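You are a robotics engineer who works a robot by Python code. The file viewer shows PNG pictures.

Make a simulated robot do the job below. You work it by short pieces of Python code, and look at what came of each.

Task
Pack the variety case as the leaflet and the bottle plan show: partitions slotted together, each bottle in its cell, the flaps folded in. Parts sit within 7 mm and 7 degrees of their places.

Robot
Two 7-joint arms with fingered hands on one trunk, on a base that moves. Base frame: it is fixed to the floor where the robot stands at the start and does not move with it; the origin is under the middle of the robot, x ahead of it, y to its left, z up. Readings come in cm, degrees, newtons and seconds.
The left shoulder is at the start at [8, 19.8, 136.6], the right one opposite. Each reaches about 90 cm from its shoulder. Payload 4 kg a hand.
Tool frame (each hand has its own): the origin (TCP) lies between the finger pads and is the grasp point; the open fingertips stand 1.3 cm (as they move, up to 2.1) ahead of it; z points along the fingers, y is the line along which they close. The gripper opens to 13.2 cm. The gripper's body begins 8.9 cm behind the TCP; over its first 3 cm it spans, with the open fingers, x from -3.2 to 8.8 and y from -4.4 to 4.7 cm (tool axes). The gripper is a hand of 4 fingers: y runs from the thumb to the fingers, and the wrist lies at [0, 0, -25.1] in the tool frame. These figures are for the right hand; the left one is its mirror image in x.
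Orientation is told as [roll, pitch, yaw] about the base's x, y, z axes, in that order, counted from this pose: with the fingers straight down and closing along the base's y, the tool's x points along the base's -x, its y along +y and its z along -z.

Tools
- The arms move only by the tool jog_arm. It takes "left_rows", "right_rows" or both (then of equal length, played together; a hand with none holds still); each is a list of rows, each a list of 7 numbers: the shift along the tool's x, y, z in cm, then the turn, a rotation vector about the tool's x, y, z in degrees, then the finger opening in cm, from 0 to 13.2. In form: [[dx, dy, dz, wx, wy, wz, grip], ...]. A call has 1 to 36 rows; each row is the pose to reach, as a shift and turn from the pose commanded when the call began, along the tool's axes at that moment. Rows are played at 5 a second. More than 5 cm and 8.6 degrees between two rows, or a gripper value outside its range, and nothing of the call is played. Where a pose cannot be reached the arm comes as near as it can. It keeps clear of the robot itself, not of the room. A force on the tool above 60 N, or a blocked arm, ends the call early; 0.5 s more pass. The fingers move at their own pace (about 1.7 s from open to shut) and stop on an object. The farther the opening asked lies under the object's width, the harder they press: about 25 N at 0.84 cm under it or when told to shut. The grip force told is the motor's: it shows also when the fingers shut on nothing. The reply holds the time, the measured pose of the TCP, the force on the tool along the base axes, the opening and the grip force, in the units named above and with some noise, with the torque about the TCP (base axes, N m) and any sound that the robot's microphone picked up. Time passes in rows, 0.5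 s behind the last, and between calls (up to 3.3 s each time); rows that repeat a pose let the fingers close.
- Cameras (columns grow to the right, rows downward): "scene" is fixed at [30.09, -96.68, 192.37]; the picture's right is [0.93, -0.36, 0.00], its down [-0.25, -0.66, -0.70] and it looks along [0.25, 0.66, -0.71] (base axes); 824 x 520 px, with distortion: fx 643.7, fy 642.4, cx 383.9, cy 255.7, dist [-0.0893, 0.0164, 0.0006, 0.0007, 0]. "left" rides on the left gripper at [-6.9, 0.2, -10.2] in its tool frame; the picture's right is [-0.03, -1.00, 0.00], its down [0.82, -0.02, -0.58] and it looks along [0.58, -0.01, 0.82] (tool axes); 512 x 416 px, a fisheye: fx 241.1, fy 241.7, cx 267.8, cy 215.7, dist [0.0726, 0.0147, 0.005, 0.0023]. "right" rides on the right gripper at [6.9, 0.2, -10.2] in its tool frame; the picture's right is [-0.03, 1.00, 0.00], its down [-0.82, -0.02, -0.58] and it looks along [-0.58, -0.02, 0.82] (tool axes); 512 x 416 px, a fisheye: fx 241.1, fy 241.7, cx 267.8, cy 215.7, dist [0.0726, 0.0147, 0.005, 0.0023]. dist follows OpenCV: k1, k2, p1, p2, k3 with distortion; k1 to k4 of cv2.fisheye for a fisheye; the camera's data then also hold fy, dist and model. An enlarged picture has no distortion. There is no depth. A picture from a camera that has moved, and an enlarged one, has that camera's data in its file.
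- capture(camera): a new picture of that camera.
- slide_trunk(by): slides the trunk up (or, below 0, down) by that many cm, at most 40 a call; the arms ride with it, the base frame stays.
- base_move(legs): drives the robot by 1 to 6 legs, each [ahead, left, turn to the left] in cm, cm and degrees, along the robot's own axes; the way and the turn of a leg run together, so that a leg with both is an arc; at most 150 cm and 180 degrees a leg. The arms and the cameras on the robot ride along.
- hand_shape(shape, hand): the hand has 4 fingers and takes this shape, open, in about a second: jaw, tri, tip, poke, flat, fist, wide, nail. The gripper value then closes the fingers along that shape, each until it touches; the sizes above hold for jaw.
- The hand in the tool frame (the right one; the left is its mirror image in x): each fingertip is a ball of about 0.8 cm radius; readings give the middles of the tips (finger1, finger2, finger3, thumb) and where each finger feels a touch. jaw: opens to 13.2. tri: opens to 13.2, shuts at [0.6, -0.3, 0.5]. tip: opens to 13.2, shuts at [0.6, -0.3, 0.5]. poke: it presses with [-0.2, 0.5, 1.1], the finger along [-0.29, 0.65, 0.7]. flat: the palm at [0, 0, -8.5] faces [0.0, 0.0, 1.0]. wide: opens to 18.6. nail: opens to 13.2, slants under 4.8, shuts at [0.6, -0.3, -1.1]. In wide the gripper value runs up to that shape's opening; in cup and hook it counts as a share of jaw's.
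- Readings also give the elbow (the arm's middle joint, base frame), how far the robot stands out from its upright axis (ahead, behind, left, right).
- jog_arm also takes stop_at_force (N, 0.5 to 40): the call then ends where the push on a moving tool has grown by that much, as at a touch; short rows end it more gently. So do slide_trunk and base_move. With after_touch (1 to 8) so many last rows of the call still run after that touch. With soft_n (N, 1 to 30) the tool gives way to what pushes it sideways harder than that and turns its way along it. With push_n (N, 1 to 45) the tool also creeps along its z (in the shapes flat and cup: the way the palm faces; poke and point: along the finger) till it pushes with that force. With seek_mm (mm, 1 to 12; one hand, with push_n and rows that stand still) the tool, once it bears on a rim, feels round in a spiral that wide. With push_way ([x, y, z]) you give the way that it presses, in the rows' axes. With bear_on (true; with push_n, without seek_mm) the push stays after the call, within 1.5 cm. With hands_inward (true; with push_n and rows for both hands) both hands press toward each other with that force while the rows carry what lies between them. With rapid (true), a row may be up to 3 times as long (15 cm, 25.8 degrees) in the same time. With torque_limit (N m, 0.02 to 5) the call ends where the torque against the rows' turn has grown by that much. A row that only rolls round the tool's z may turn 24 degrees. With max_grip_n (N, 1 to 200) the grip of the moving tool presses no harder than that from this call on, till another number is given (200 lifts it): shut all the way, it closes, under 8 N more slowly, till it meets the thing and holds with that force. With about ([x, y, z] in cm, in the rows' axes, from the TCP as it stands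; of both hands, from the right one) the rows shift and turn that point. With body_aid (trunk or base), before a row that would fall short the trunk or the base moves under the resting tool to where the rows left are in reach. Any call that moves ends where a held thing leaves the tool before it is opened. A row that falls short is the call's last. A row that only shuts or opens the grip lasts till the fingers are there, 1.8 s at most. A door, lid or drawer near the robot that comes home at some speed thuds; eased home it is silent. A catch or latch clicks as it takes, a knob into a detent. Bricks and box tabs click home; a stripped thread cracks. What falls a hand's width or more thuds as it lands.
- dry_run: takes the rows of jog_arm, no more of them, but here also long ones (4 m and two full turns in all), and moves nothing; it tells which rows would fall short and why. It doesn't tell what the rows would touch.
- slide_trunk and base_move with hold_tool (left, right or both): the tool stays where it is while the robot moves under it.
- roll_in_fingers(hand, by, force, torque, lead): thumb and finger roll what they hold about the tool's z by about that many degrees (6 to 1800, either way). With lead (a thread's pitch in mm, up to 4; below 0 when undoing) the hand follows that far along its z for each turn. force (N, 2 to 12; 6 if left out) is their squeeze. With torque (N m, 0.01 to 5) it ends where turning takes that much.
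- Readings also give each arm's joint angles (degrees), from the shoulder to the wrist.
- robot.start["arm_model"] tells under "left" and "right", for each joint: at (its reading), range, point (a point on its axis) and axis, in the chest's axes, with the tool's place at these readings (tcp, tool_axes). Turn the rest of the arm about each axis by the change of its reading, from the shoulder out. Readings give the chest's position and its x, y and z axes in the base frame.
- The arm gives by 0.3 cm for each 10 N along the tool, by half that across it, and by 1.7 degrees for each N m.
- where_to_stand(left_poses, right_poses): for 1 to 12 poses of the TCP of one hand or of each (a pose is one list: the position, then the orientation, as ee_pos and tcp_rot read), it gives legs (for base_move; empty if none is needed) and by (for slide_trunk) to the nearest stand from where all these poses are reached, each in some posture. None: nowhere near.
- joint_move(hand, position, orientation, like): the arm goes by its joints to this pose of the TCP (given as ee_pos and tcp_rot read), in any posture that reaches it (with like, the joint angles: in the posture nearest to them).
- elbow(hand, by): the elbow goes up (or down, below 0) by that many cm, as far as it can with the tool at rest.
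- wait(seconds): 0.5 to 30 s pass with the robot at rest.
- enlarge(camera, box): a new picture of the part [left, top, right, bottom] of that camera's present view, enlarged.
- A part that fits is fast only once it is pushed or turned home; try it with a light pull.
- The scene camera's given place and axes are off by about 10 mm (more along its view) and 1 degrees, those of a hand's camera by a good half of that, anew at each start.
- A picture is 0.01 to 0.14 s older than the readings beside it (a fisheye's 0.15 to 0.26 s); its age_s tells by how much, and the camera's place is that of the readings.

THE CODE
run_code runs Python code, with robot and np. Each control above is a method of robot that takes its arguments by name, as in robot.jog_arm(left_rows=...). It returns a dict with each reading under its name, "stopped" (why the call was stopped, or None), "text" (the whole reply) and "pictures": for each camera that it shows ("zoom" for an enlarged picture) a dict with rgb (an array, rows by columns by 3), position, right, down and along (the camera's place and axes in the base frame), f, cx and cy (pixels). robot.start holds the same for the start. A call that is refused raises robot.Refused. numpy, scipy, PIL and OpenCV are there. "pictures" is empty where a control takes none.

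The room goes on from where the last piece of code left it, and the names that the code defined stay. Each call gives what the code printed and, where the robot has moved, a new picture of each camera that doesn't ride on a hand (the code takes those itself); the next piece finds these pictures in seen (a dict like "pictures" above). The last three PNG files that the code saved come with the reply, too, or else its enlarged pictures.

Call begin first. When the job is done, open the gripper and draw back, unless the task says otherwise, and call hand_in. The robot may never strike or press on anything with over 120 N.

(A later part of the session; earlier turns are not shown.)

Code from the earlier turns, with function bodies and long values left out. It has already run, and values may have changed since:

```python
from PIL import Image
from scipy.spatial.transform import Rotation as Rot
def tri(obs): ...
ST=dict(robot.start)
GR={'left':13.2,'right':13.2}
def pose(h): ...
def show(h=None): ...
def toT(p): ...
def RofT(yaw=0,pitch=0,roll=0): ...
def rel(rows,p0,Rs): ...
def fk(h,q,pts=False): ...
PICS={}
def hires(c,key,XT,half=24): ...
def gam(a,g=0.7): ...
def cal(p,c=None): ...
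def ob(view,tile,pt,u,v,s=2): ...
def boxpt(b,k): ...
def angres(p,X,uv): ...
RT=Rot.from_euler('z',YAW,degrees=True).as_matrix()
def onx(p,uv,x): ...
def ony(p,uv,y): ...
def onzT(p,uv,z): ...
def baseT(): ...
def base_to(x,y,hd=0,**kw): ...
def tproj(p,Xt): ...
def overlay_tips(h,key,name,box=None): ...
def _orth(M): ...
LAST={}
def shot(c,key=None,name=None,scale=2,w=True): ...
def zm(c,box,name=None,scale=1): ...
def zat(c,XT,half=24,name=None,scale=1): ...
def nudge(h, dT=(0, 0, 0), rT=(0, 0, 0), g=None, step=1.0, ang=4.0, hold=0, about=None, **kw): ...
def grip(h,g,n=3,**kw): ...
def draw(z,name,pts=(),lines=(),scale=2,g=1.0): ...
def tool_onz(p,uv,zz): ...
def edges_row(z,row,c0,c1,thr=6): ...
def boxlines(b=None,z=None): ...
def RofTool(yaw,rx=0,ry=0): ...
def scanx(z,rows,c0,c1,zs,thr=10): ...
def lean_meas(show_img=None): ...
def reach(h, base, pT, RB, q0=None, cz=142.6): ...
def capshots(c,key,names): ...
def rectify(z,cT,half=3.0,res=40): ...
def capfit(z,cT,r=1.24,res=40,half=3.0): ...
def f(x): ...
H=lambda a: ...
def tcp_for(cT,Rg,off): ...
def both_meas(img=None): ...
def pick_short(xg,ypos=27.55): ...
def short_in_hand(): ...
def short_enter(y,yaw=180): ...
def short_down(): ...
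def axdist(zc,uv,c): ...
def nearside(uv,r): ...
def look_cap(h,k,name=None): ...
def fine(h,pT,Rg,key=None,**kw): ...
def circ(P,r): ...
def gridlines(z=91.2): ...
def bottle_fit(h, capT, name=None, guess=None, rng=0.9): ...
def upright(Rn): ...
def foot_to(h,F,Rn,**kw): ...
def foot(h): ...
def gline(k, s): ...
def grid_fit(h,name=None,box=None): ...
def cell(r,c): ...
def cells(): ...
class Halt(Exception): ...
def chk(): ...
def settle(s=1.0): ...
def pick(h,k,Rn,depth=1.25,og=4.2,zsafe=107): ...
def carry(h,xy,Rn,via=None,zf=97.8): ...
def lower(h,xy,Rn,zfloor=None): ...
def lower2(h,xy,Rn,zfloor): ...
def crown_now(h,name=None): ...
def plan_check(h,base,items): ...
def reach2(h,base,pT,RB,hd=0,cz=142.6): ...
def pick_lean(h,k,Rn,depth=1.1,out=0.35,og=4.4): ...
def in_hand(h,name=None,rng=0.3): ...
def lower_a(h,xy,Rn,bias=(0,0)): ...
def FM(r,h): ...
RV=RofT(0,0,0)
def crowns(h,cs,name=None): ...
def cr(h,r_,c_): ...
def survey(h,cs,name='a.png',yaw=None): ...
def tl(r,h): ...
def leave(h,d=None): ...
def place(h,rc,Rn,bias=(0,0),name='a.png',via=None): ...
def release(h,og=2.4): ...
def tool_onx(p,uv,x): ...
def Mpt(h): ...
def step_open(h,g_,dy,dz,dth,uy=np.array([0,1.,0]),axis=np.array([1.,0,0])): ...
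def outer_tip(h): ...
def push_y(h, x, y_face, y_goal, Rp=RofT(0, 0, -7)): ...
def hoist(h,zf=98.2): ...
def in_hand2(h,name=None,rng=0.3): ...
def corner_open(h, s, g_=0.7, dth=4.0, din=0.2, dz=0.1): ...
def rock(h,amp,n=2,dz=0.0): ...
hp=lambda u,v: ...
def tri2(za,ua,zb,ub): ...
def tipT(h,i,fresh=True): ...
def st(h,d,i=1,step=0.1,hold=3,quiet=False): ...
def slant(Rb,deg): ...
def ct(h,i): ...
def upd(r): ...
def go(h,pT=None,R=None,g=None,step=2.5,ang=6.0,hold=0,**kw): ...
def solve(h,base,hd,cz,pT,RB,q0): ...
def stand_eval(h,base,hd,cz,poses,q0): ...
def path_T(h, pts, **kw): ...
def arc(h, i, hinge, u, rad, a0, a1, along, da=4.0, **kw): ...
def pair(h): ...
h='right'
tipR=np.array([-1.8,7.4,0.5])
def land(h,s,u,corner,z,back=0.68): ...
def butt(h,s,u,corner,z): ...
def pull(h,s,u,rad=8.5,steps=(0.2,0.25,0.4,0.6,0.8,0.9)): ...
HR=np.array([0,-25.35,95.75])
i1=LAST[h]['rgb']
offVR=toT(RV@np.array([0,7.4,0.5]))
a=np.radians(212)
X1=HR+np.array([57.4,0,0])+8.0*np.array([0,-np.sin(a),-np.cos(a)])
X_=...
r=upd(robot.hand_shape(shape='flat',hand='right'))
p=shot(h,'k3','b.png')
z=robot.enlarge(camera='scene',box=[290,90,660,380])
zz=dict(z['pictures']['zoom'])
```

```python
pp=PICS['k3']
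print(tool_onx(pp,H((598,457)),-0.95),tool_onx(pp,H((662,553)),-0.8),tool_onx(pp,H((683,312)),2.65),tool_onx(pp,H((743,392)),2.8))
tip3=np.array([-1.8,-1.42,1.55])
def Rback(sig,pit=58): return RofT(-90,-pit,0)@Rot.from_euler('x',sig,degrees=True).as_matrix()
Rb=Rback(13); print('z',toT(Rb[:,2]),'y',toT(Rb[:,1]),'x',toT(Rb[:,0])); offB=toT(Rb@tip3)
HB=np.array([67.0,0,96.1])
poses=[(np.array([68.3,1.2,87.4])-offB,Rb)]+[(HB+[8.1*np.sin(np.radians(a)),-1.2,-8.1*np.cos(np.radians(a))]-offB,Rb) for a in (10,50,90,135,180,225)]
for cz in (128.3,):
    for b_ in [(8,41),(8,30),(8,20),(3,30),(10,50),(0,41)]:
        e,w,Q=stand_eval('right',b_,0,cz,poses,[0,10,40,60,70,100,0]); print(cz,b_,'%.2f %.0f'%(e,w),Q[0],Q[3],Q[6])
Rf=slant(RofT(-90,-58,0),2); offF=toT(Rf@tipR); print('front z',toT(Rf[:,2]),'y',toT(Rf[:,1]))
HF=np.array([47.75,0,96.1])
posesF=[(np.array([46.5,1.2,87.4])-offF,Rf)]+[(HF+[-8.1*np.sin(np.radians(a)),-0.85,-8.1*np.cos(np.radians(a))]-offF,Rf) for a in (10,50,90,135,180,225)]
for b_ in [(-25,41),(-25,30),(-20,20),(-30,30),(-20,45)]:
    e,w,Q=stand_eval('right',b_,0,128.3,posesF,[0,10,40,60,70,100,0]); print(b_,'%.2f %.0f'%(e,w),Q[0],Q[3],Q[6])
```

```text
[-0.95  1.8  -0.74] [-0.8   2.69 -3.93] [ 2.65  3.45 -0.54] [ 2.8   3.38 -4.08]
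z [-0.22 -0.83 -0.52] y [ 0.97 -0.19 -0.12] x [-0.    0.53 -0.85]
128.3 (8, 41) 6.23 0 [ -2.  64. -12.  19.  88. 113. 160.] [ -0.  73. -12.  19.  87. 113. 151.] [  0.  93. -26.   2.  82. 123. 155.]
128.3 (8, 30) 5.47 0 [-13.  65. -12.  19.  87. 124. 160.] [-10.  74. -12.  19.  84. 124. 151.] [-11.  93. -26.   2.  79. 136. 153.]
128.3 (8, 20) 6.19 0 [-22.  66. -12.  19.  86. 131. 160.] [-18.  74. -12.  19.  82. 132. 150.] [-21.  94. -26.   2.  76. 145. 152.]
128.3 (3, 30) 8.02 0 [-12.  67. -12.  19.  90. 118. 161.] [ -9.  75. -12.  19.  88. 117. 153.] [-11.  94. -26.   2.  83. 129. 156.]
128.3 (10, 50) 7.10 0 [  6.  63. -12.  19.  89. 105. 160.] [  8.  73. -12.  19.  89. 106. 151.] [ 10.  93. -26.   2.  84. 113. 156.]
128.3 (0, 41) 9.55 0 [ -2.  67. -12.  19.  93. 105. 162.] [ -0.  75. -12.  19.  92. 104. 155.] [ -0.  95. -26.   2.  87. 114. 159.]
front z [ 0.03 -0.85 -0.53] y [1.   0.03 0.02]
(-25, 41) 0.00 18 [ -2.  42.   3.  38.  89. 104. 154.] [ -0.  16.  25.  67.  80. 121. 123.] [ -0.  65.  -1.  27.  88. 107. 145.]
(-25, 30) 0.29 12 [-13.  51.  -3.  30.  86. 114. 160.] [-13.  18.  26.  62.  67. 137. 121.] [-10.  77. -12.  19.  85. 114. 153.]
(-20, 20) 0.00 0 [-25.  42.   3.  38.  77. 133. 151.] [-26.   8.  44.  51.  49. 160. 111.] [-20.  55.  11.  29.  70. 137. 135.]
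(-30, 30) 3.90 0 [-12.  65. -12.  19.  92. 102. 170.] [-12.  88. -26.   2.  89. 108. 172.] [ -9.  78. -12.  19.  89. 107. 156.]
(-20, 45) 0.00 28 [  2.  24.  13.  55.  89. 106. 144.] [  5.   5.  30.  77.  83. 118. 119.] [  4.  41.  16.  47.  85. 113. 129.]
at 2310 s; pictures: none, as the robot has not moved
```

```python
Rb=Rback(7.5); offB=toT(Rb@tip3)
poses=[(np.array([68.3,1.2,87.4])-offB,Rb)]+[(HB+[8.1*np.sin(np.radians(a)),-1.0,-8.1*np.cos(np.radians(a))]-offB,Rb) for a in (10,50,90,135,180,225)]
for hd in (45,60,80):
  for cz in (128.3,118):
    for b_ in [(4,20),(4,32),(4,44)]:
        e,w,Q=stand_eval('right',b_,hd,cz,poses,[hd,10,30,60,80,110,140]); print(hd,cz,b_,'%.2f %.0f'%(e,w),Q[0],Q[3],Q[6])
print(ST['stands out'])
```

```text
45 128.3 (4, 20) 0.00 3 [ 31.  21.  27.  40.  71. 140. 136.] [ 34.  38.  24.  30.  70. 138. 131.] [ 31. -11.  81.  36.  46. 161. 101.]
45 128.3 (4, 32) 0.00 24 [ 44.  18.  26.  48.  79. 123. 137.] [ 46.  35.  23.  37.  78. 123. 131.] [ 47.  -5.  57.  65.  63. 140. 102.]
45 128.3 (4, 44) 0.00 30 [ 58.  22.  21.  47.  89. 105. 140.] [ 58.  42.  17.  34.  88. 106. 136.] [ 62.   3.  47.  67.  81. 120. 107.]
45 118 (4, 20) 1.82 0 [ 31.  13.  54.  31.  57. 152. 116.] [ 34.  36.  45.  22.  59. 149. 114.] [ 32.  -8.  95.  27.  39. 164.  89.]
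45 118 (4, 32) 0.00 15 [ 44.  13.  42.  51.  69. 135. 116.] [ 46.  34.  36.  38.  69. 134. 113.] [ 47.  -3.  73.  56.  52. 149.  84.]
45 118 (4, 44) 0.00 34 [ 58.  18.  35.  53.  82. 117. 120.] [ 58.  41.  28.  38.  82. 117. 119.] [ 62.   8.  58.  64.  73. 130.  90.]
60 128.3 (4, 20) 0.00 10 [ 51.  14.  30.  48.  73. 134. 134.] [ 55.  30.  29.  38.  71. 134. 127.] [ 53. -13.  69.  57.  50. 154.  98.]
60 128.3 (4, 32) 0.00 32 [ 65.  14.  27.  52.  83. 116. 136.] [ 67.  32.  25.  41.  82. 118. 130.] [ 69.  -5.  53.  71.  71. 131. 103.]
60 128.3 (4, 44) 0.00 23 [ 79.  22.  21.  47.  92.  98. 139.] [ 79.  42.  17.  34.  91. 100. 136.] [ 84.   5.  45.  68.  88. 113. 107.]
60 118 (4, 20) 0.00 2 [ 51.   7.  52.  44.  60. 147. 113.] [ 55.  29.  46.  33.  60. 145. 109.] [ 53. -13.  94.  39.  40. 162.  84.]
60 118 (4, 32) 0.00 23 [ 65.  10.  41.  56.  74. 128. 116.] [ 67.  32.  37.  42.  74. 128. 112.] [ 69.  -2.  67.  65.  61. 141.  85.]
60 118 (4, 44) 0.00 23 [ 79.  18.  33.  54.  87. 110. 121.] [ 79.  41.  27.  39.  87. 111. 119.] [ 84.  10.  54.  65.  81. 123.  91.]
80 128.3 (4, 20) 0.00 24 [ 80.  14.  28.  51.  79. 123. 135.] [ 82.  31.  27.  41.  78. 124. 129.] [ 83.  -8.  57.  68.  63. 139. 101.]
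80 128.3 (4, 32) 0.00 8 [ 94.  19.  23.  50.  89. 105. 138.] [ 94.  38.  20.  38.  88. 107. 134.] [ 99.   1.  47.  70.  82. 119. 106.]
80 128.3 (4, 44) 3.91 0 [106.  33.  14.  39.  96.  87. 144.] [105.  61.   1.  20.  96.  86. 148.] [107.  19.  28.  68.  88. 108. 110.]
80 118 (4, 20) 0.00 15 [ 80.   9.  44.  53.  68. 135. 115.] [ 82.  30.  40.  40.  68. 135. 111.] [ 83.  -6.  74.  60.  52. 149.  83.]
80 118 (4, 32) 0.00 8 [ 94.  15.  36.  56.  83. 117. 119.] [ 94.  37.  31.  41.  82. 118. 116.] [ 99.   5.  58.  67.  74. 130.  89.]
80 118 (4, 44) 3.89 0 [106.  27.  27.  48.  94.  99. 124.] [105.  54.  17.  31.  94.  99. 126.] [107.  29.  23.  78.  81. 120.  91.]
[59.8, 27.5, 70.4, 28.0]
at 2310 s; pictures: none, as the robot has not moved
```

```python
e,w,Q=stand_eval('right',(2.5,36),50,128.3,poses+[(np.array([70,6,106])-offB,Rb)],[50,10,30,60,80,110,140]); print(e,w,Q)
b_,_=baseT()
go('left',[b_[0]+48,b_[1]+48,104],RofT(235,15,0),step=2.0); chk(); show('left')
p=shot('left','x','b.png')
```

```text
0.00017651830862799102 23.375989083106134 [array([ 56.,  21.,  23.,  47.,  84., 114., 139.]), array([ 58.,  22.,  23.,  47.,  85., 111., 138.]), array([ 57.,  37.,  16.,  36.,  86., 110., 142.]), array([ 57.,  41.,  18.,  34.,  84., 114., 135.]), array([ 57.,  31.,  32.,  42.,  78., 123., 120.]), array([ 58.,  15.,  46.,  54.,  72., 130., 107.]), array([ 59.,   0.,  50.,  66.,  72., 130., 105.]), array([ 50.,  21.,  45.,  47.,  63., 141., 104.])]
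left T [ 25.83  47.4  103.96] rpyT [   0.    14.8 -125. ] F [-0.1  0.3 -0.4] M [0.02 0.02 0.  ] w 13.2 gf 0.1 q [32.1, 1.1, 70.1, 59.0, 105.8, 157.1, 41.2] stop None
at 2314 s; pictures: scene, b.png
```

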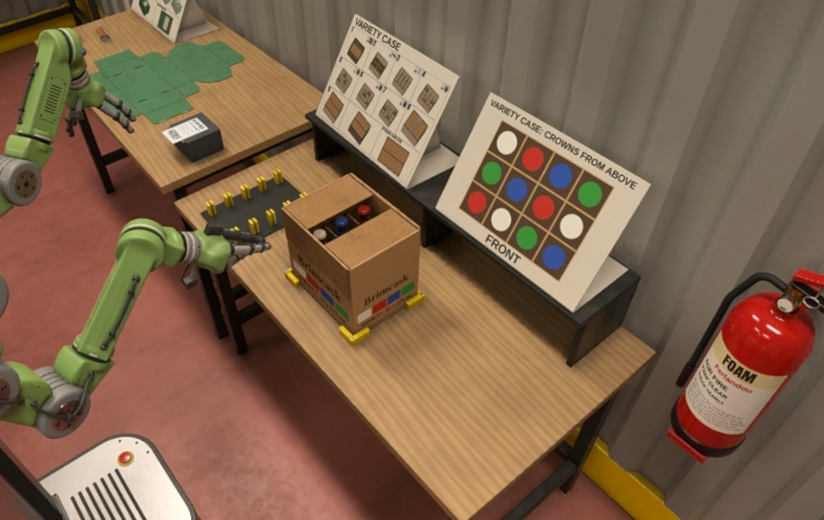

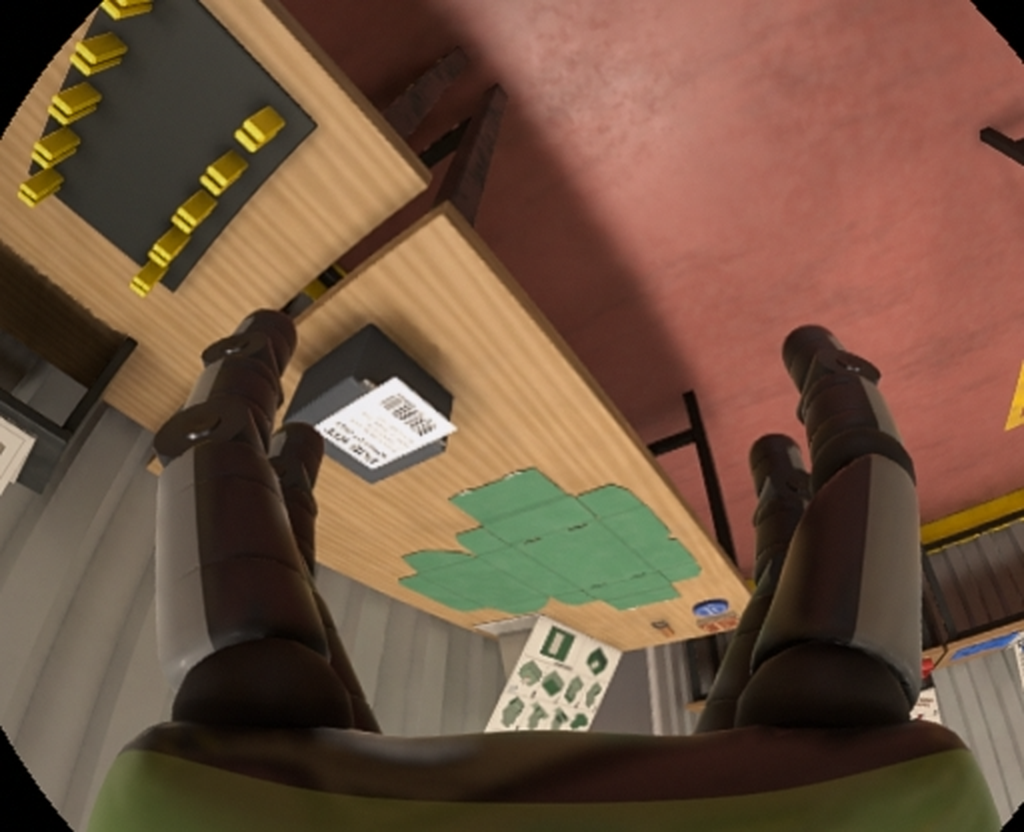

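```python
def Rz(d): return RT@Rot.from_euler('z',d,degrees=True).as_matrix()@RT.T
b_,hd_=baseT(); print(b_,hd_)
rel_=Rot.from_euler('z',-50,degrees=True).apply(np.array([70,6,106])-offB-[2.5,36,0]); tgt=rel_+[b_[0],b_[1],0]; print(tgt)
go(h,[b_[0]+60,b_[1]-30,104],RofT(-35,-50,0),step=2.5,ang=5); chk()
go(h,[b_[0]+48,b_[1]-55,104.5],RofT(-85,-52,0),step=2.5,ang=5); chk(); show(h)
go(h,tgt,Rz(-50)@Rb,step=2.5,ang=5); chk(); show(h)
base_to(-12,30,25); chk(); show()
```

```text
[-22.17  -0.7 ] 0.2937526279668994
[  0.89 -71.57 105.19]
right T [ 25.8  -55.88 104.41] rpyT [ -0.1 -51.9 -85. ] F [ 0.7 -0.5 -0.2] M [ 0.01 -0.03 -0.02] w 0.0 gf 0.0 q [22.7, 5.6, 35.3, 88.8, 94.9, 119.4, 93.0] stop None
right T [  0.95 -71.51 105.07] rpyT [  -6.9  -57.9 -140.2] F [ 0.3 -0.2  0.3] M [-0.01 -0.05 -0.01] w 0.0 gf 0.1 q [50.5, 24.4, 30.1, 61.6, 61.2, 141.9, 101.3] stop None
base (array([-18.9 ,  31.64]), np.float64(24.95551113407411))
left T [  4.51  95.33 104.06] rpyT [   0.    14.9 -100.5] F [-0.4  0.1 -0.3] M [-0.01 -0.03  0.05] w 13.2 gf 0.0 q [32.2, 1.0, 70.1, 59.0, 105.9, 157.1, 41.0] stop None
right T [ 31.46 -22.9  105.03] rpyT [  -7.2  -57.9 -115.3] F [-0.4 -0.4  0.4] M [0.01 0.02 0.  ] w 0.0 gf 0.0 q [50.4, 24.4, 30.2, 61.4, 60.9, 142.3, 101.0] stop None
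at 2327 s; pictures: scene
```

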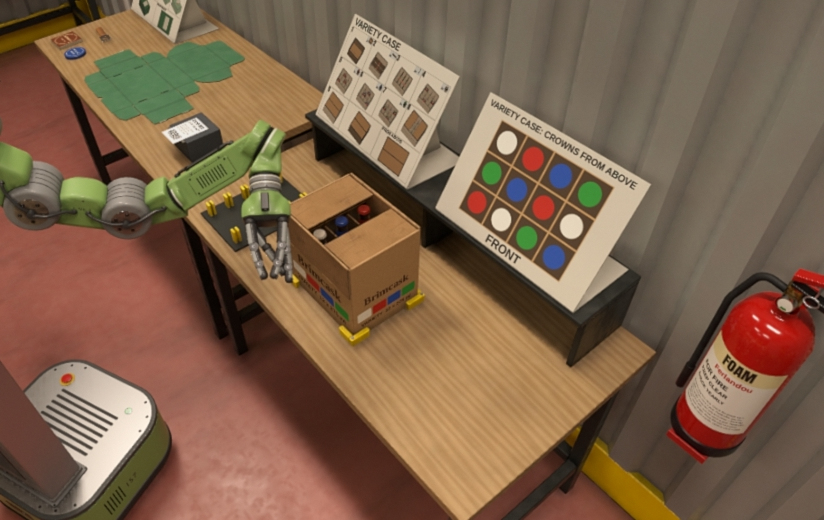

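```python
b_,hd_=baseT(); base_to(b_[0],b_[1],50); chk()
base_to(2.5,36,50); chk(); settle(1.5); show(); print(ST['right_fingertips'],ST['right_shape'])
p=shot(h,'k4','b.png'); print(tipT(h,2,False))
```

```text
base (array([-18.87,  31.58]), np.float64(50.03138086146768))
base (array([ 2.65, 36.15]), np.float64(50.018633403755814))
left T [ -3.28 103.69 104.06] rpyT [ -0.   15.  -75.4] F [-0.2  0.6  0. ] M [0.07 0.01 0.  ] w 13.2 gf 0.1 q [32.2, 1.0, 70.1, 59.0, 105.9, 157.1, 41.0] stop None
right T [ 71.2    8.08 105.06] rpyT [ -7.3 -57.9 -90.2] F [-0.3  0.2  0. ] M [-0.02  0.01  0.01] w 0.0 gf 0.0 q [50.4, 24.5, 30.2, 61.4, 60.9, 142.3, 101.0] stop None
[[1.85, 3.53, 1.56], [-1.76, 0.92, 1.48], [-1.78, -0.92, 1.37], [1.79, 2.49, 0.0]] flat
[ 70.11   6.1  105.89]
at 2333 s; pictures: scene, b.png
```

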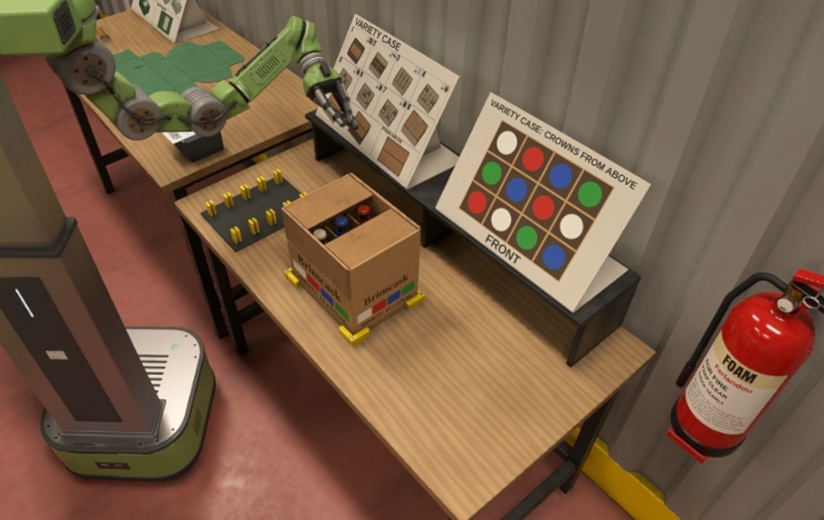

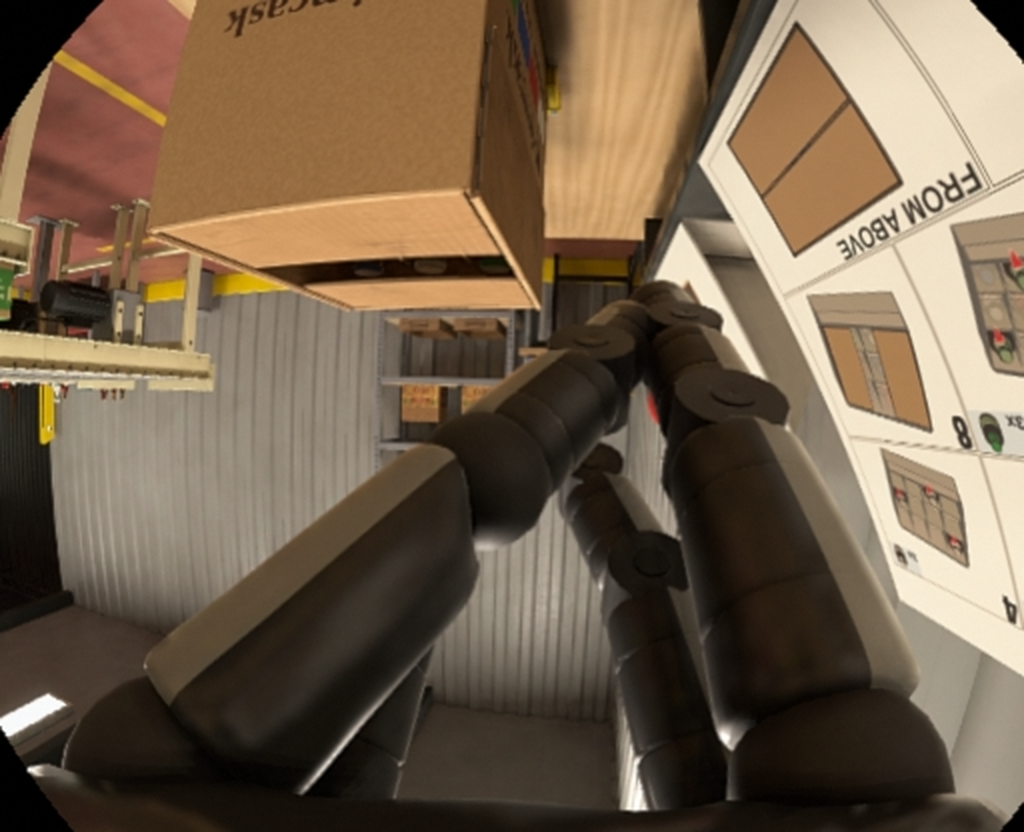

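```python
pk=cal(PICS['k4']); c0=onzT(pk,H((700,158)),88.0); print('leaflet corner',c0)
for uv in [(785,295),(850,435),(900,600)]: print(ony(pk,H(uv),c0[1]))
print('case corner',ony(pk,H((470,192)),0.5),ony(pk,H((476,150)),0.5),ony(pk,H((487,60)),0.5))
tip1=np.array([1.8,3.5,1.55])
Rb1=RofT(90,58,0)@Rot.from_euler('x',-2,degrees=True).as_matrix(); print('z',toT(Rb1[:,2]),'y',toT(Rb1[:,1]),'x',toT(Rb1[:,0]))
```

```text
leaflet corner [ 79.43 -10.59  88.  ]
[ 85.   -10.59  97.04]
[ 89.96 -10.59 105.75]
[ 95.66 -10.59 117.09]
case corner [67.37  0.5  95.96] [67.49  0.5  93.94] [67.63  0.5  89.1 ]
z [-0.03 -0.85 -0.53] y [-1.    0.03  0.02] x [-0.   -0.53  0.85]
at 2333 s; pictures: none, as the robot has not moved
```

```python
offB1=toT(Rb1@tip1)
go(h,[62,8,106],None,step=1.5); chk()
P,Rt=pose(h); q_=np.array(ST['right_joint angles']); 
_,Ra=fk('right',q_); q2=q_.copy(); q2[6]-=30; _,Rc=fk('right',q2); sgn=np.sign(Rot.from_matrix(Ra.T@Rc).as_rotvec()[2]); print('roll sign',sgn)
rows=[[0,0,0,0,0,float(sgn*a),GR[h]] for a in np.linspace(8,90,11)]
for i in range(2):
    r=upd(robot.jog_arm(right_rows=rows)); chk(); show(h)
go(h,np.array([68.5,8,104])-offB1,Rb1,step=1.5,ang=4); chk(); settle(1.0); show(h)
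p=shot(h,'k5','b.png'); print(tipT(h,0,False), ST['right_fingertips'])
```

```text
roll sign -1.0
right T [ 62.05   7.9  105.87] rpyT [-58.3   4.   -6.2] F [-0.2  0.1 -0.5] M [-0.01  0.03  0.01] w 0.0 gf 0.1 q [50.6, -6.1, 62.9, 62.5, 57.9, 144.7, 5.7] stop None
right T [ 61.92   8.01 105.91] rpyT [ 7.7 57.9 90.4] F [-0.1 -0.2  0.6] M [-0.01  0.01  0.  ] w 0.0 gf 0.1 q [50.6, -13.7, 82.6, 43.0, 65.3, 138.0, -72.3] stop None
right T [ 72.16   9.92 103.47] rpyT [ 1.8 57.8 89.5] F [-0.4  0.4  0.4] M [0.03 0.01 0.01] w 0.0 gf 0.1 q [48.1, 10.4, 61.5, 34.0, 74.8, 127.8, -57.8] stop None
[ 68.53   7.87 104.15] [[1.76, 3.56, 1.57], [-1.76, 0.92, 1.48], [-1.78, -0.92, 1.37], [1.79, 2.49, 0.0]]
at 2344 s; pictures: scene, b.png
```

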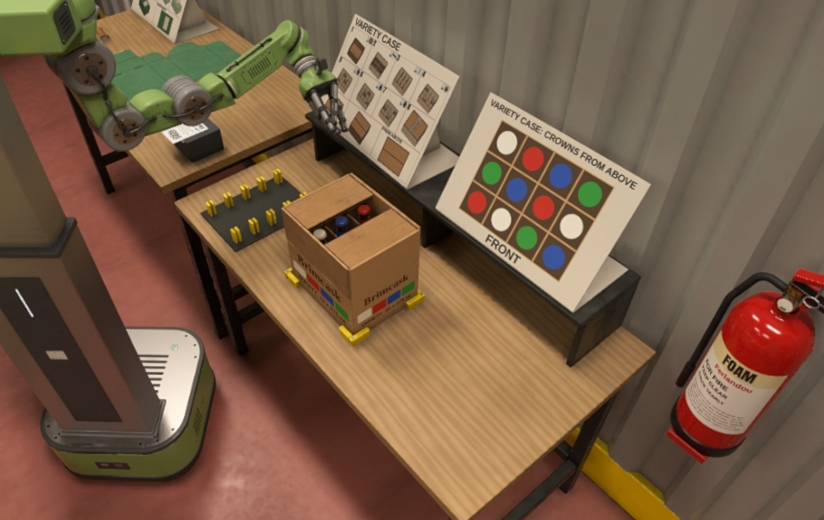

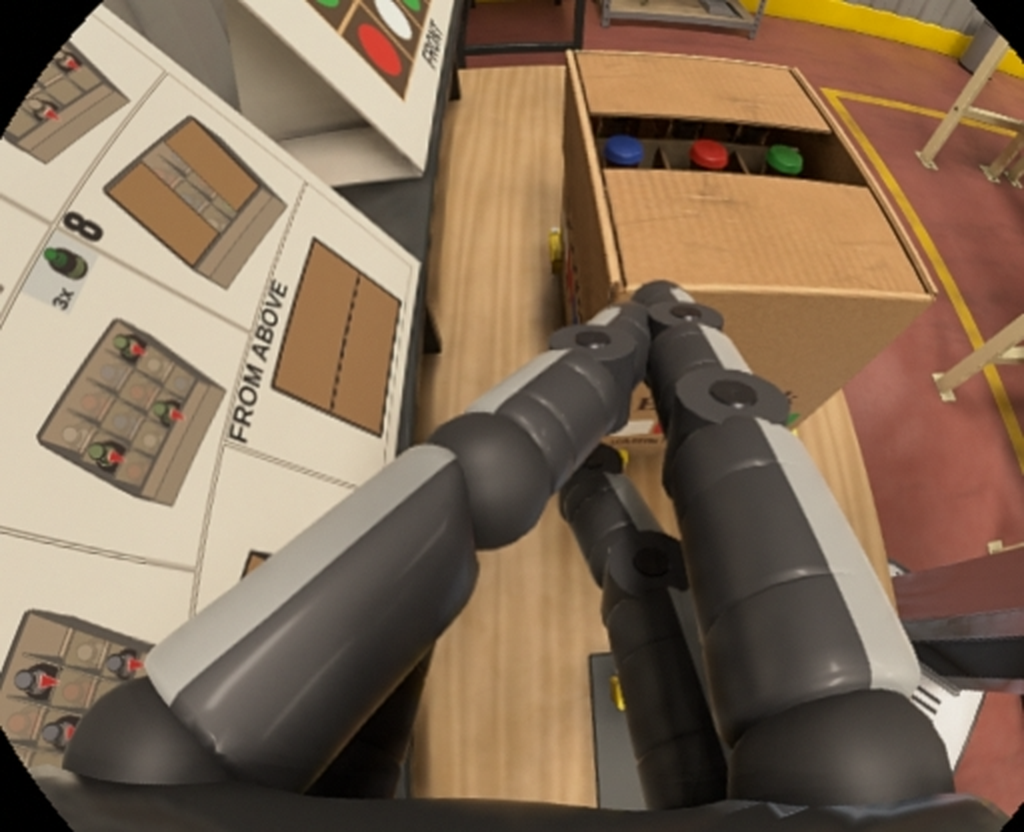

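```python
pk4=cal(PICS['k4']); pk5=cal(PICS['k5'])
for nm,u4,u5 in [('corner',(700,158),(420,262)),('above-pic a',(730,143),(400,302)),('above-pic b',(797,255),(314,238)),('above-pic c',(797,22),(381,435)),('above-pic d',(901,183),(273,386)),('pic8',(931,429),(105,189)),('plan corner',(682,223),(423,175))]:
    Xt,e=tri([(pk4,H(u4)),(pk5,H(u5))]); print(nm,toT(Xt),e.round(2))
for uv in [(428,262),(432,215),(415,400),(412,440)]: print('shelf edge',onzT(pk5,H(uv),85.5),onzT(pk5,H(uv),87.7))
```

```text
corner [78.95 -8.44 89.2 ] [0.02 0.02]
above-pic a [79.53 -3.69 90.84] [0.03 0.03]
above-pic b [82.97 -3.95 96.62] [0.05 0.05]
above-pic c [79.93  5.01 90.62] [0. 0.]
above-pic d [83.17  5.05 96.75] [0.01 0.01]
pic8 [ 87.9    0.36 104.99] [0. 0.]
plan corner [ 79.22 -16.78  90.27] [0.01 0.01]
shelf edge [ 79.31 -11.89  85.5 ] [78.75 -9.81 87.7 ]
shelf edge [ 79.37 -17.42  85.5 ] [ 78.8  -14.91  87.7 ]
shelf edge [79.48  0.38 85.5 ] [78.91  1.51 87.7 ]
shelf edge [79.54  3.26 85.5 ] [78.96  4.17 87.7 ]
at 2344 s; pictures: none, as the robot has not moved
```

```python
HP=[((1.8,3.53,1.56),.8),((1.8,3.45,-.54),.95),((1.8,3.38,-4.1),1.05),((-1.8,.92,1.48),.8),((-1.8,1.8,-.74),.95),((-1.8,2.6,-3.95),1.05),((-1.8,-.92,1.4),.85),((-1.8,-1.8,-.74),.95),((-1.8,-2.6,-3.95),1.05),((-1.8,-3.4,-8),1.3),((1.8,-3.4,-8),1.3),((1.8,2.5,0),.8)]
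HP+=[((a,b,c),0) for a in(-3.5,3.5) for b in(-4.7,4.7) for c in(-8.9,-13.8)]+[((8.8,b,-10.5),1.5) for b in(-1,1)]+[((0,0,-18),5),((0,0,-25),7)]
def RB1(sig,pit=55): return RofT(90,pit,0)@Rot.from_euler('x',-sig,degrees=True).as_matrix()
def clear_back(tip,Rq):
    best=(99,None)
    for pt,rr in HP:
        Xq=np.array(tip)+toT(Rq@(np.array(pt)-tip1))
        d1=(Xq[0]-78.9)*-0.87+(Xq[2]-89.2)*0.495 if Xq[2]>88 else 99
        d2=np.hypot(max(78.4-Xq[0],0),max(0,Xq[2]-89.2,86.5-Xq[2]))
        d=min(d1,d2)-rr
        if d<best[0]: best=(round(float(d),1),pt)
    return best
HB=np.array([67.15,0,96.15]); seq=[((68.4,1.2,87.5),2),((69.3,0.7,87.55),0),((70.3,0.7,87.9),-8),((71.8,0.7,88.6),-18),((69.2,-0.85,88.6),-18)]
for a,R_ in [(30,7.3),(50,6.5),(70,6.3),(90,6.3),(135,6.5),(180,7),(225,7),(263,7)]: seq.append((HB+[R_*np.sin(np.radians(a)),-0.85,-R_*np.cos(np.radians(a))],-18))
for t_,sg in seq: print(np.round(t_,1),sg,clear_back(t_,RB1(sg)))
b_,hd_=baseT(); e,w,Q=stand_eval('right',b_,hd_,128.3,[(np.array(t_)-toT(RB1(sg)@tip1),RB1(sg)) for t_,sg in seq],ST['right_joint angles']); print(e,w); print(np.array(Q))
```

```text
[68.4  1.2 87.5] 2 (1.4, (-3.5, -4.7, -8.9))
[69.3  0.7 87.6] 0 (0.9, (-3.5, -4.7, -8.9))
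[70.3  0.7 87.9] -8 (1.5, (-1.8, -2.6, -3.95))
[71.8  0.7 88.6] -18 (1.3, (-1.8, -1.8, -0.74))
[69.2 -0.8 88.6] -18 (3.9, (-1.8, -1.8, -0.74))
[70.8 -0.8 89.8] -18 (2.3, (-1.8, -1.8, -0.74))
[72.1 -0.8 92. ] -18 (1.4, (-1.8, -0.92, 1.4))
[73.1 -0.8 94. ] -18 (1.9, (-1.8, -0.92, 1.4))
[73.4 -0.8 96.2] -18 (2.7, (-1.8, -0.92, 1.4))
[ 71.7  -0.8 100.7] -18 (6.4, (-1.8, -0.92, 1.4))
[ 67.2  -0.8 103.2] -18 (11.6, (-1.8, -0.92, 1.4))
[ 62.2  -0.8 101.1] -18 (14.7, (-1.8, -0.92, 1.4))
[60.2 -0.8 97. ] -18 (14.3, (-1.8, -0.92, 1.4))
0.0001827616064172878 30.557680013831423
[[ 56.  15.  41.  33.  92. 104. -35.]
 [ 57.  15.  41.  33.  94. 101. -34.]
 [ 57.   6.  45.  42.  98.  93. -34.]
 [ 58.  -2.  48.  50. 105.  82. -34.]
 [ 60.  -8.  50.  55. 107.  81. -36.]
 [ 60.  -4.  50.  53. 107.  82. -37.]
 [ 60.  -1.  51.  51. 106.  84. -40.]
 [ 60.   1.  52.  50. 106.  86. -42.]
 [ 59.   1.  54.  50. 106.  89. -45.]
 [ 60.  -3.  61.  54. 105.  95. -53.]
 [ 61. -13.  69.  63. 104.  99. -60.]
 [ 62. -26.  70.  74. 106.  97. -60.]
 [ 63. -30.  66.  77. 108.  92. -54.]]
at 2344 s; pictures: none, as the robot has not moved
```

```python
def land(h,s,u,corner,z,back=0.68,fi=1,start=1.45):
    s=np.array(s,float);u=np.array(u,float); C=np.r_[corner,z]
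    nudge(h,C-back*s+start*u-tipT(h,fi),step=0.25,stop_at_force=3); chk()
    X_=tipT(h,fi); e=(C-back*s+(start-0.05)*u)-X_; nudge(h,e,step=0.1)
    for i in range(12):
        F_,X_,tc=st(h,-0.1*u,i=fi,quiet=True); o_=(X_-C)
        print('along %.2f out %.2f  Fs %.1f Fu %.1f'%(o_@s,o_@u,-F_@s,F_@u),tc)
        if F_@u>1.0: return True
        if o_@u<0.45: break
    return False
def butt(h,s,u,corner,z,fi=1):
    s=np.array(s,float);u=np.array(u,float); C=np.r_[corner,z]; fu=1.0
    for i in range(14):
        F_,X_,tc=st(h,0.11*s+(0.06 if fu>4 else 0.03 if fu>2.5 else -0.03 if fu<1.2 else 0)*u,i=fi,quiet=True); o_=X_-C; fu=F_@u; fs=-F_@s
        print('along %.2f out %.2f  Fs %.1f Fu %.1f'%(o_@s,o_@u,fs,fu),tc)
        if fs>5 and fs>1.4*fu: return True
        if o_@s>0.5 or fs>9: break
    return False
Rq=RB1(1); offq=toT(Rq@tip1)
go(h,np.array([67.5,4.5,96])-offq,Rq,step=1.0,ang=3,stop_at_force=5); chk()
go(h,np.array([67.5,3.5,87.5])-offq,Rq,step=0.5,ang=3,stop_at_force=4); chk(); settle(0.8); show(h)
p=shot(h,'k6','b.png'); print(tipT(h,0,False))
z=zat(h,[67.2,0.4,90],50); draw(z,'a.png',lines=[(np.array([67.1,0.45,80]),np.array([67.1,0.45,96])),(np.array([67.4,0.0,86.1]),np.array([67.4,0.0,96]))],g=0.7);
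```

```text
right T [71.07  5.72 86.86] rpyT [ 1.  55.3 89.7] F [ 0.   0.1 -0.4] M [0.02 0.03 0.  ] w 0.0 gf 0.1 q [53.7, 11.1, 40.3, 36.2, 91.7, 105.0, -33.1] stop None
[67.39  3.48 87.49]
at 2354 s; pictures: scene, b.png, a.png
```

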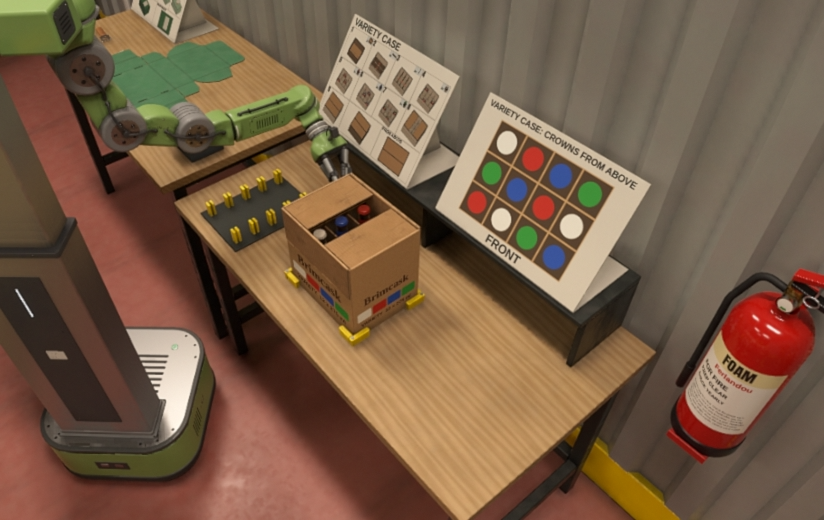

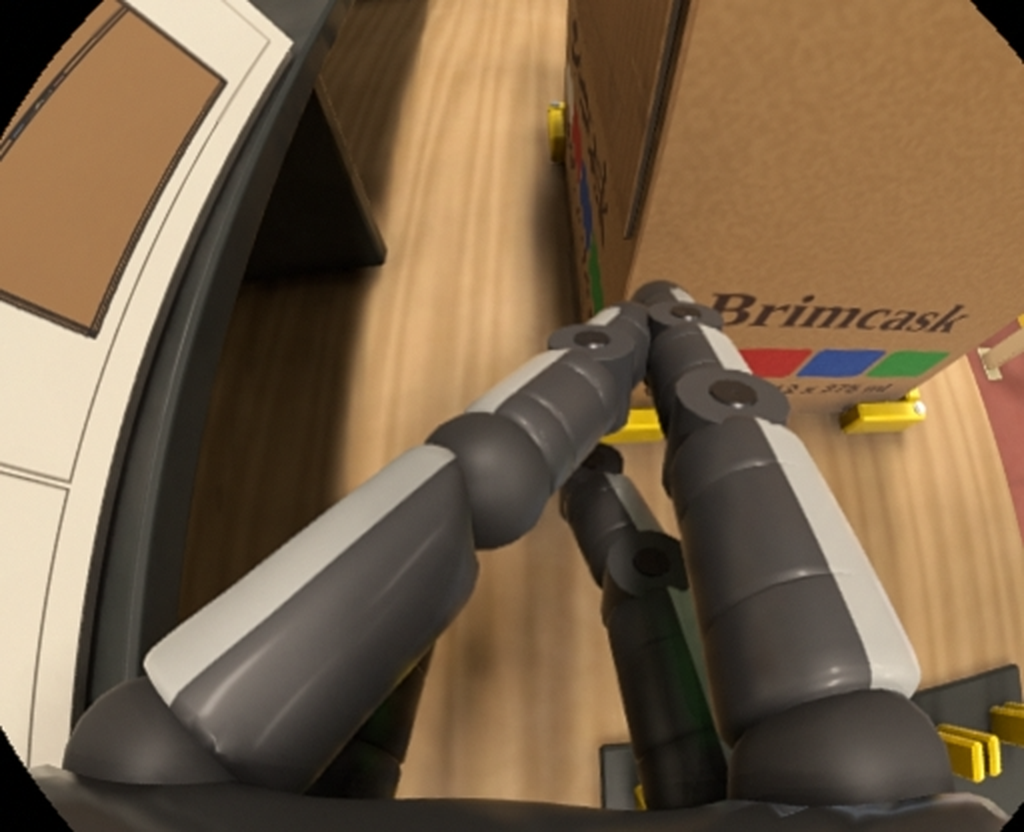

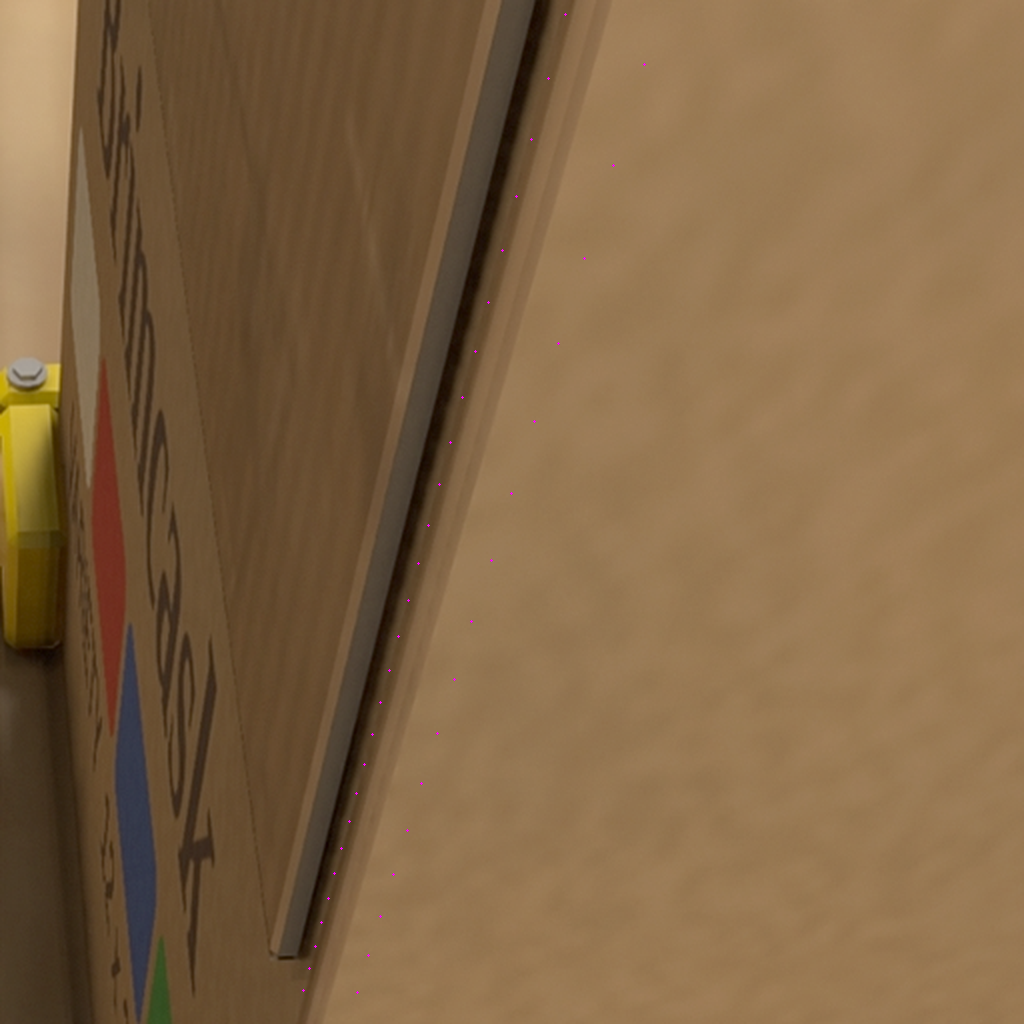

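```python
h='right'
p=shot(h,name='r.png'); show()
print(tipT(h,0), p['tips'])
z=zat(h,(67.45,0.45,87.5),half=50)
draw(z,'z.png',pts=[(67.45,0.45,87.5),(67.45,0.45,96.1),(67.75,0.05,86.1)],lines=[((67.45,0.45,80),(67.45,0.45,96.1)),((67.75,0.05,86.1),(67.75,-24.85,86.1)),((67.75,0.05,86.1),(67.75,0.05,96.1))],scale=1)
s_=shot('scene',name='s.png',scale=1)
print(clear_back(tipT(h,0),pose(h)[1]))
```

```text
left T [ -3.28 103.69 104.05] rpyT [ -0.   15.  -75.4] F [-1.2 -0.3  0.5] M [ 0.    0.   -0.02] w 13.2 gf 0.0 q [32.1, 1.1, 70.1, 59.0, 105.9, 157.1, 41.1] stop None
right T [71.07  5.72 86.86] rpyT [ 1.  55.3 89.7] F [ 0.8  0.5 -0.2] M [-0.01 -0.02  0.  ] w 0.0 gf 0.1 q [53.7, 11.1, 40.3, 36.2, 91.7, 105.0, -33.1] stop None
[67.39  3.39 87.51] [[ 1.76  3.56  1.57]
 [-1.76  0.92  1.48]
 [-1.78 -0.92  1.37]
 [ 1.9   2.37  0.27]]
(2.6, (-3.5, -4.7, -8.9))
at 2356 s; pictures: scene, r.png, z.png, s.png
```

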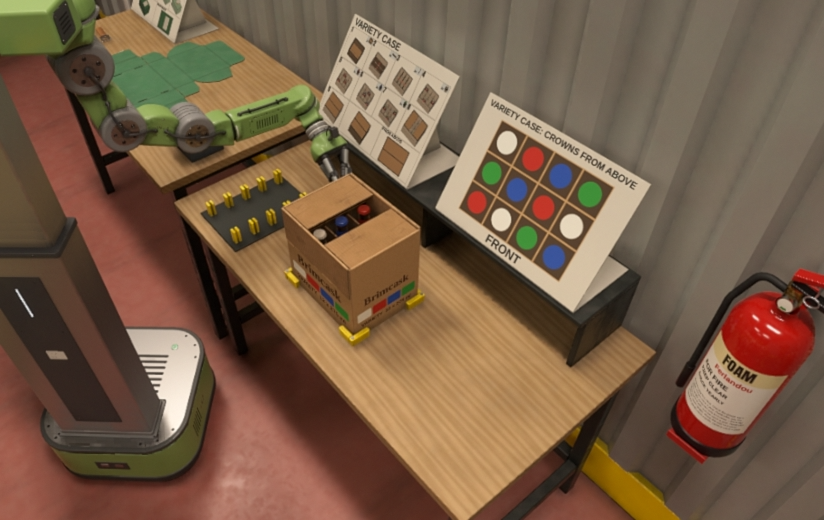

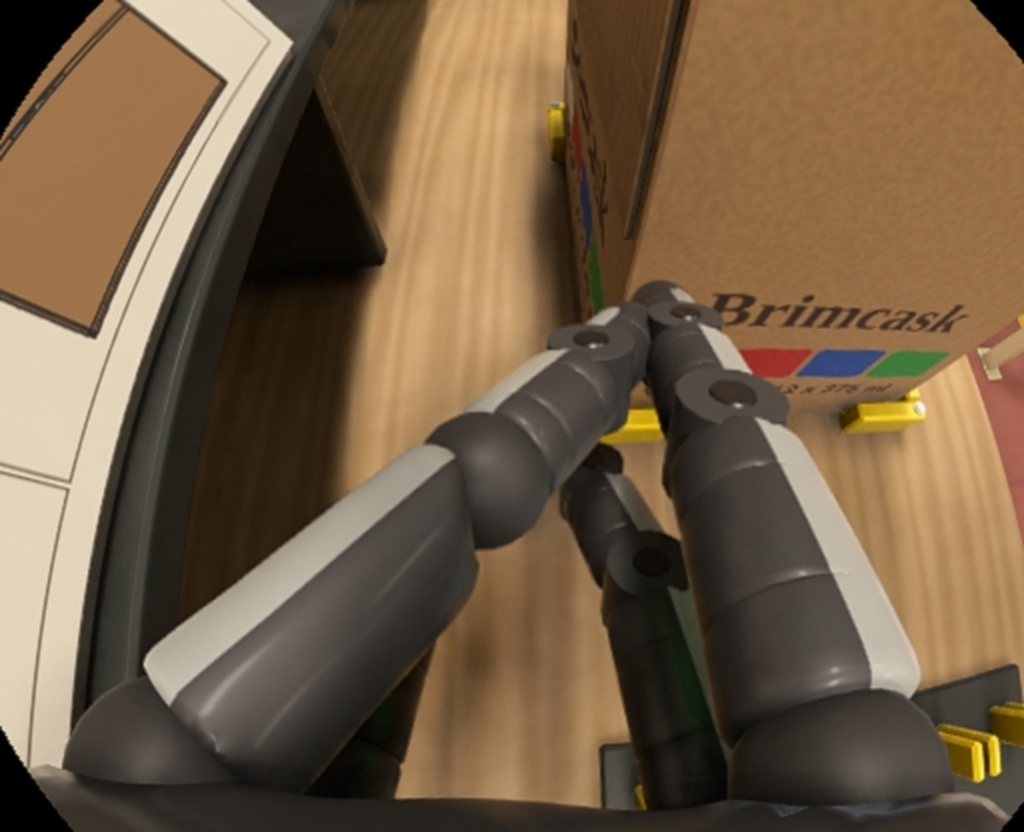

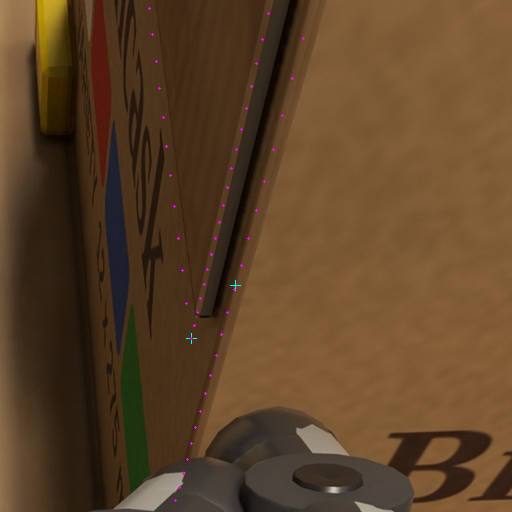

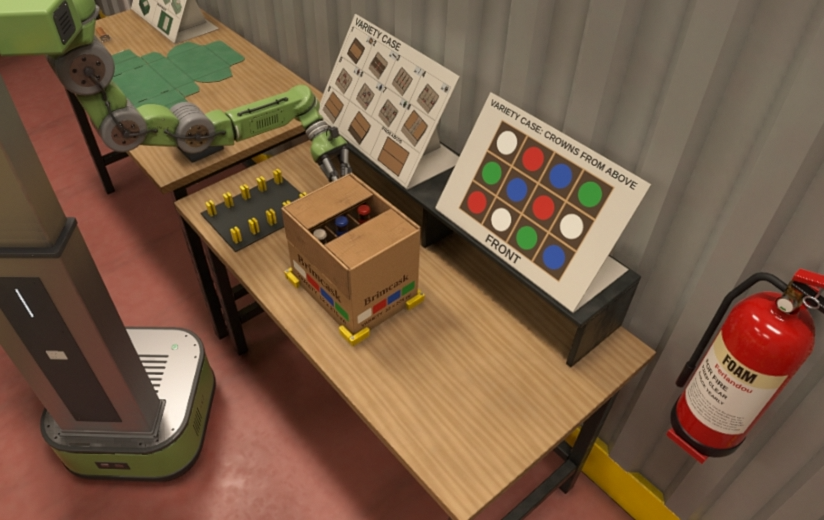

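```python
sB=[0,-1,0]; uB=[1,0,0]; cB=(67.45,0.45)
ok=land(h,sB,uB,cB,87.5,fi=0); print(ok)
p=shot(h,name='r.png'); print(tipT(h,0))
z=zat(h,(67.75,0.3,87.5),half=40,name='z.png')
```

```text
along -0.66 out 1.34  Fs 0.1 Fu -0.2 None
along -0.71 out 1.30  Fs -0.1 Fu -0.2 None
along -0.67 out 1.23  Fs 0.1 Fu -0.2 None
along -0.69 out 1.19  Fs -0.1 Fu -0.1 None
along -0.70 out 1.06  Fs 0.1 Fu 0.1 None
along -0.67 out 0.88  Fs -0.1 Fu -0.2 None
along -0.73 out 0.78  Fs 0.4 Fu -0.1 None
along -0.81 out 0.75  Fs -0.2 Fu 0.2 None
along -0.78 out 0.54  Fs 0.2 Fu 0.2 None
along -0.73 out 0.56  Fs 1.1 Fu 1.4 None
True
[68.01  1.18 87.41]
at 2377 s; pictures: scene, r.png, z.png
```

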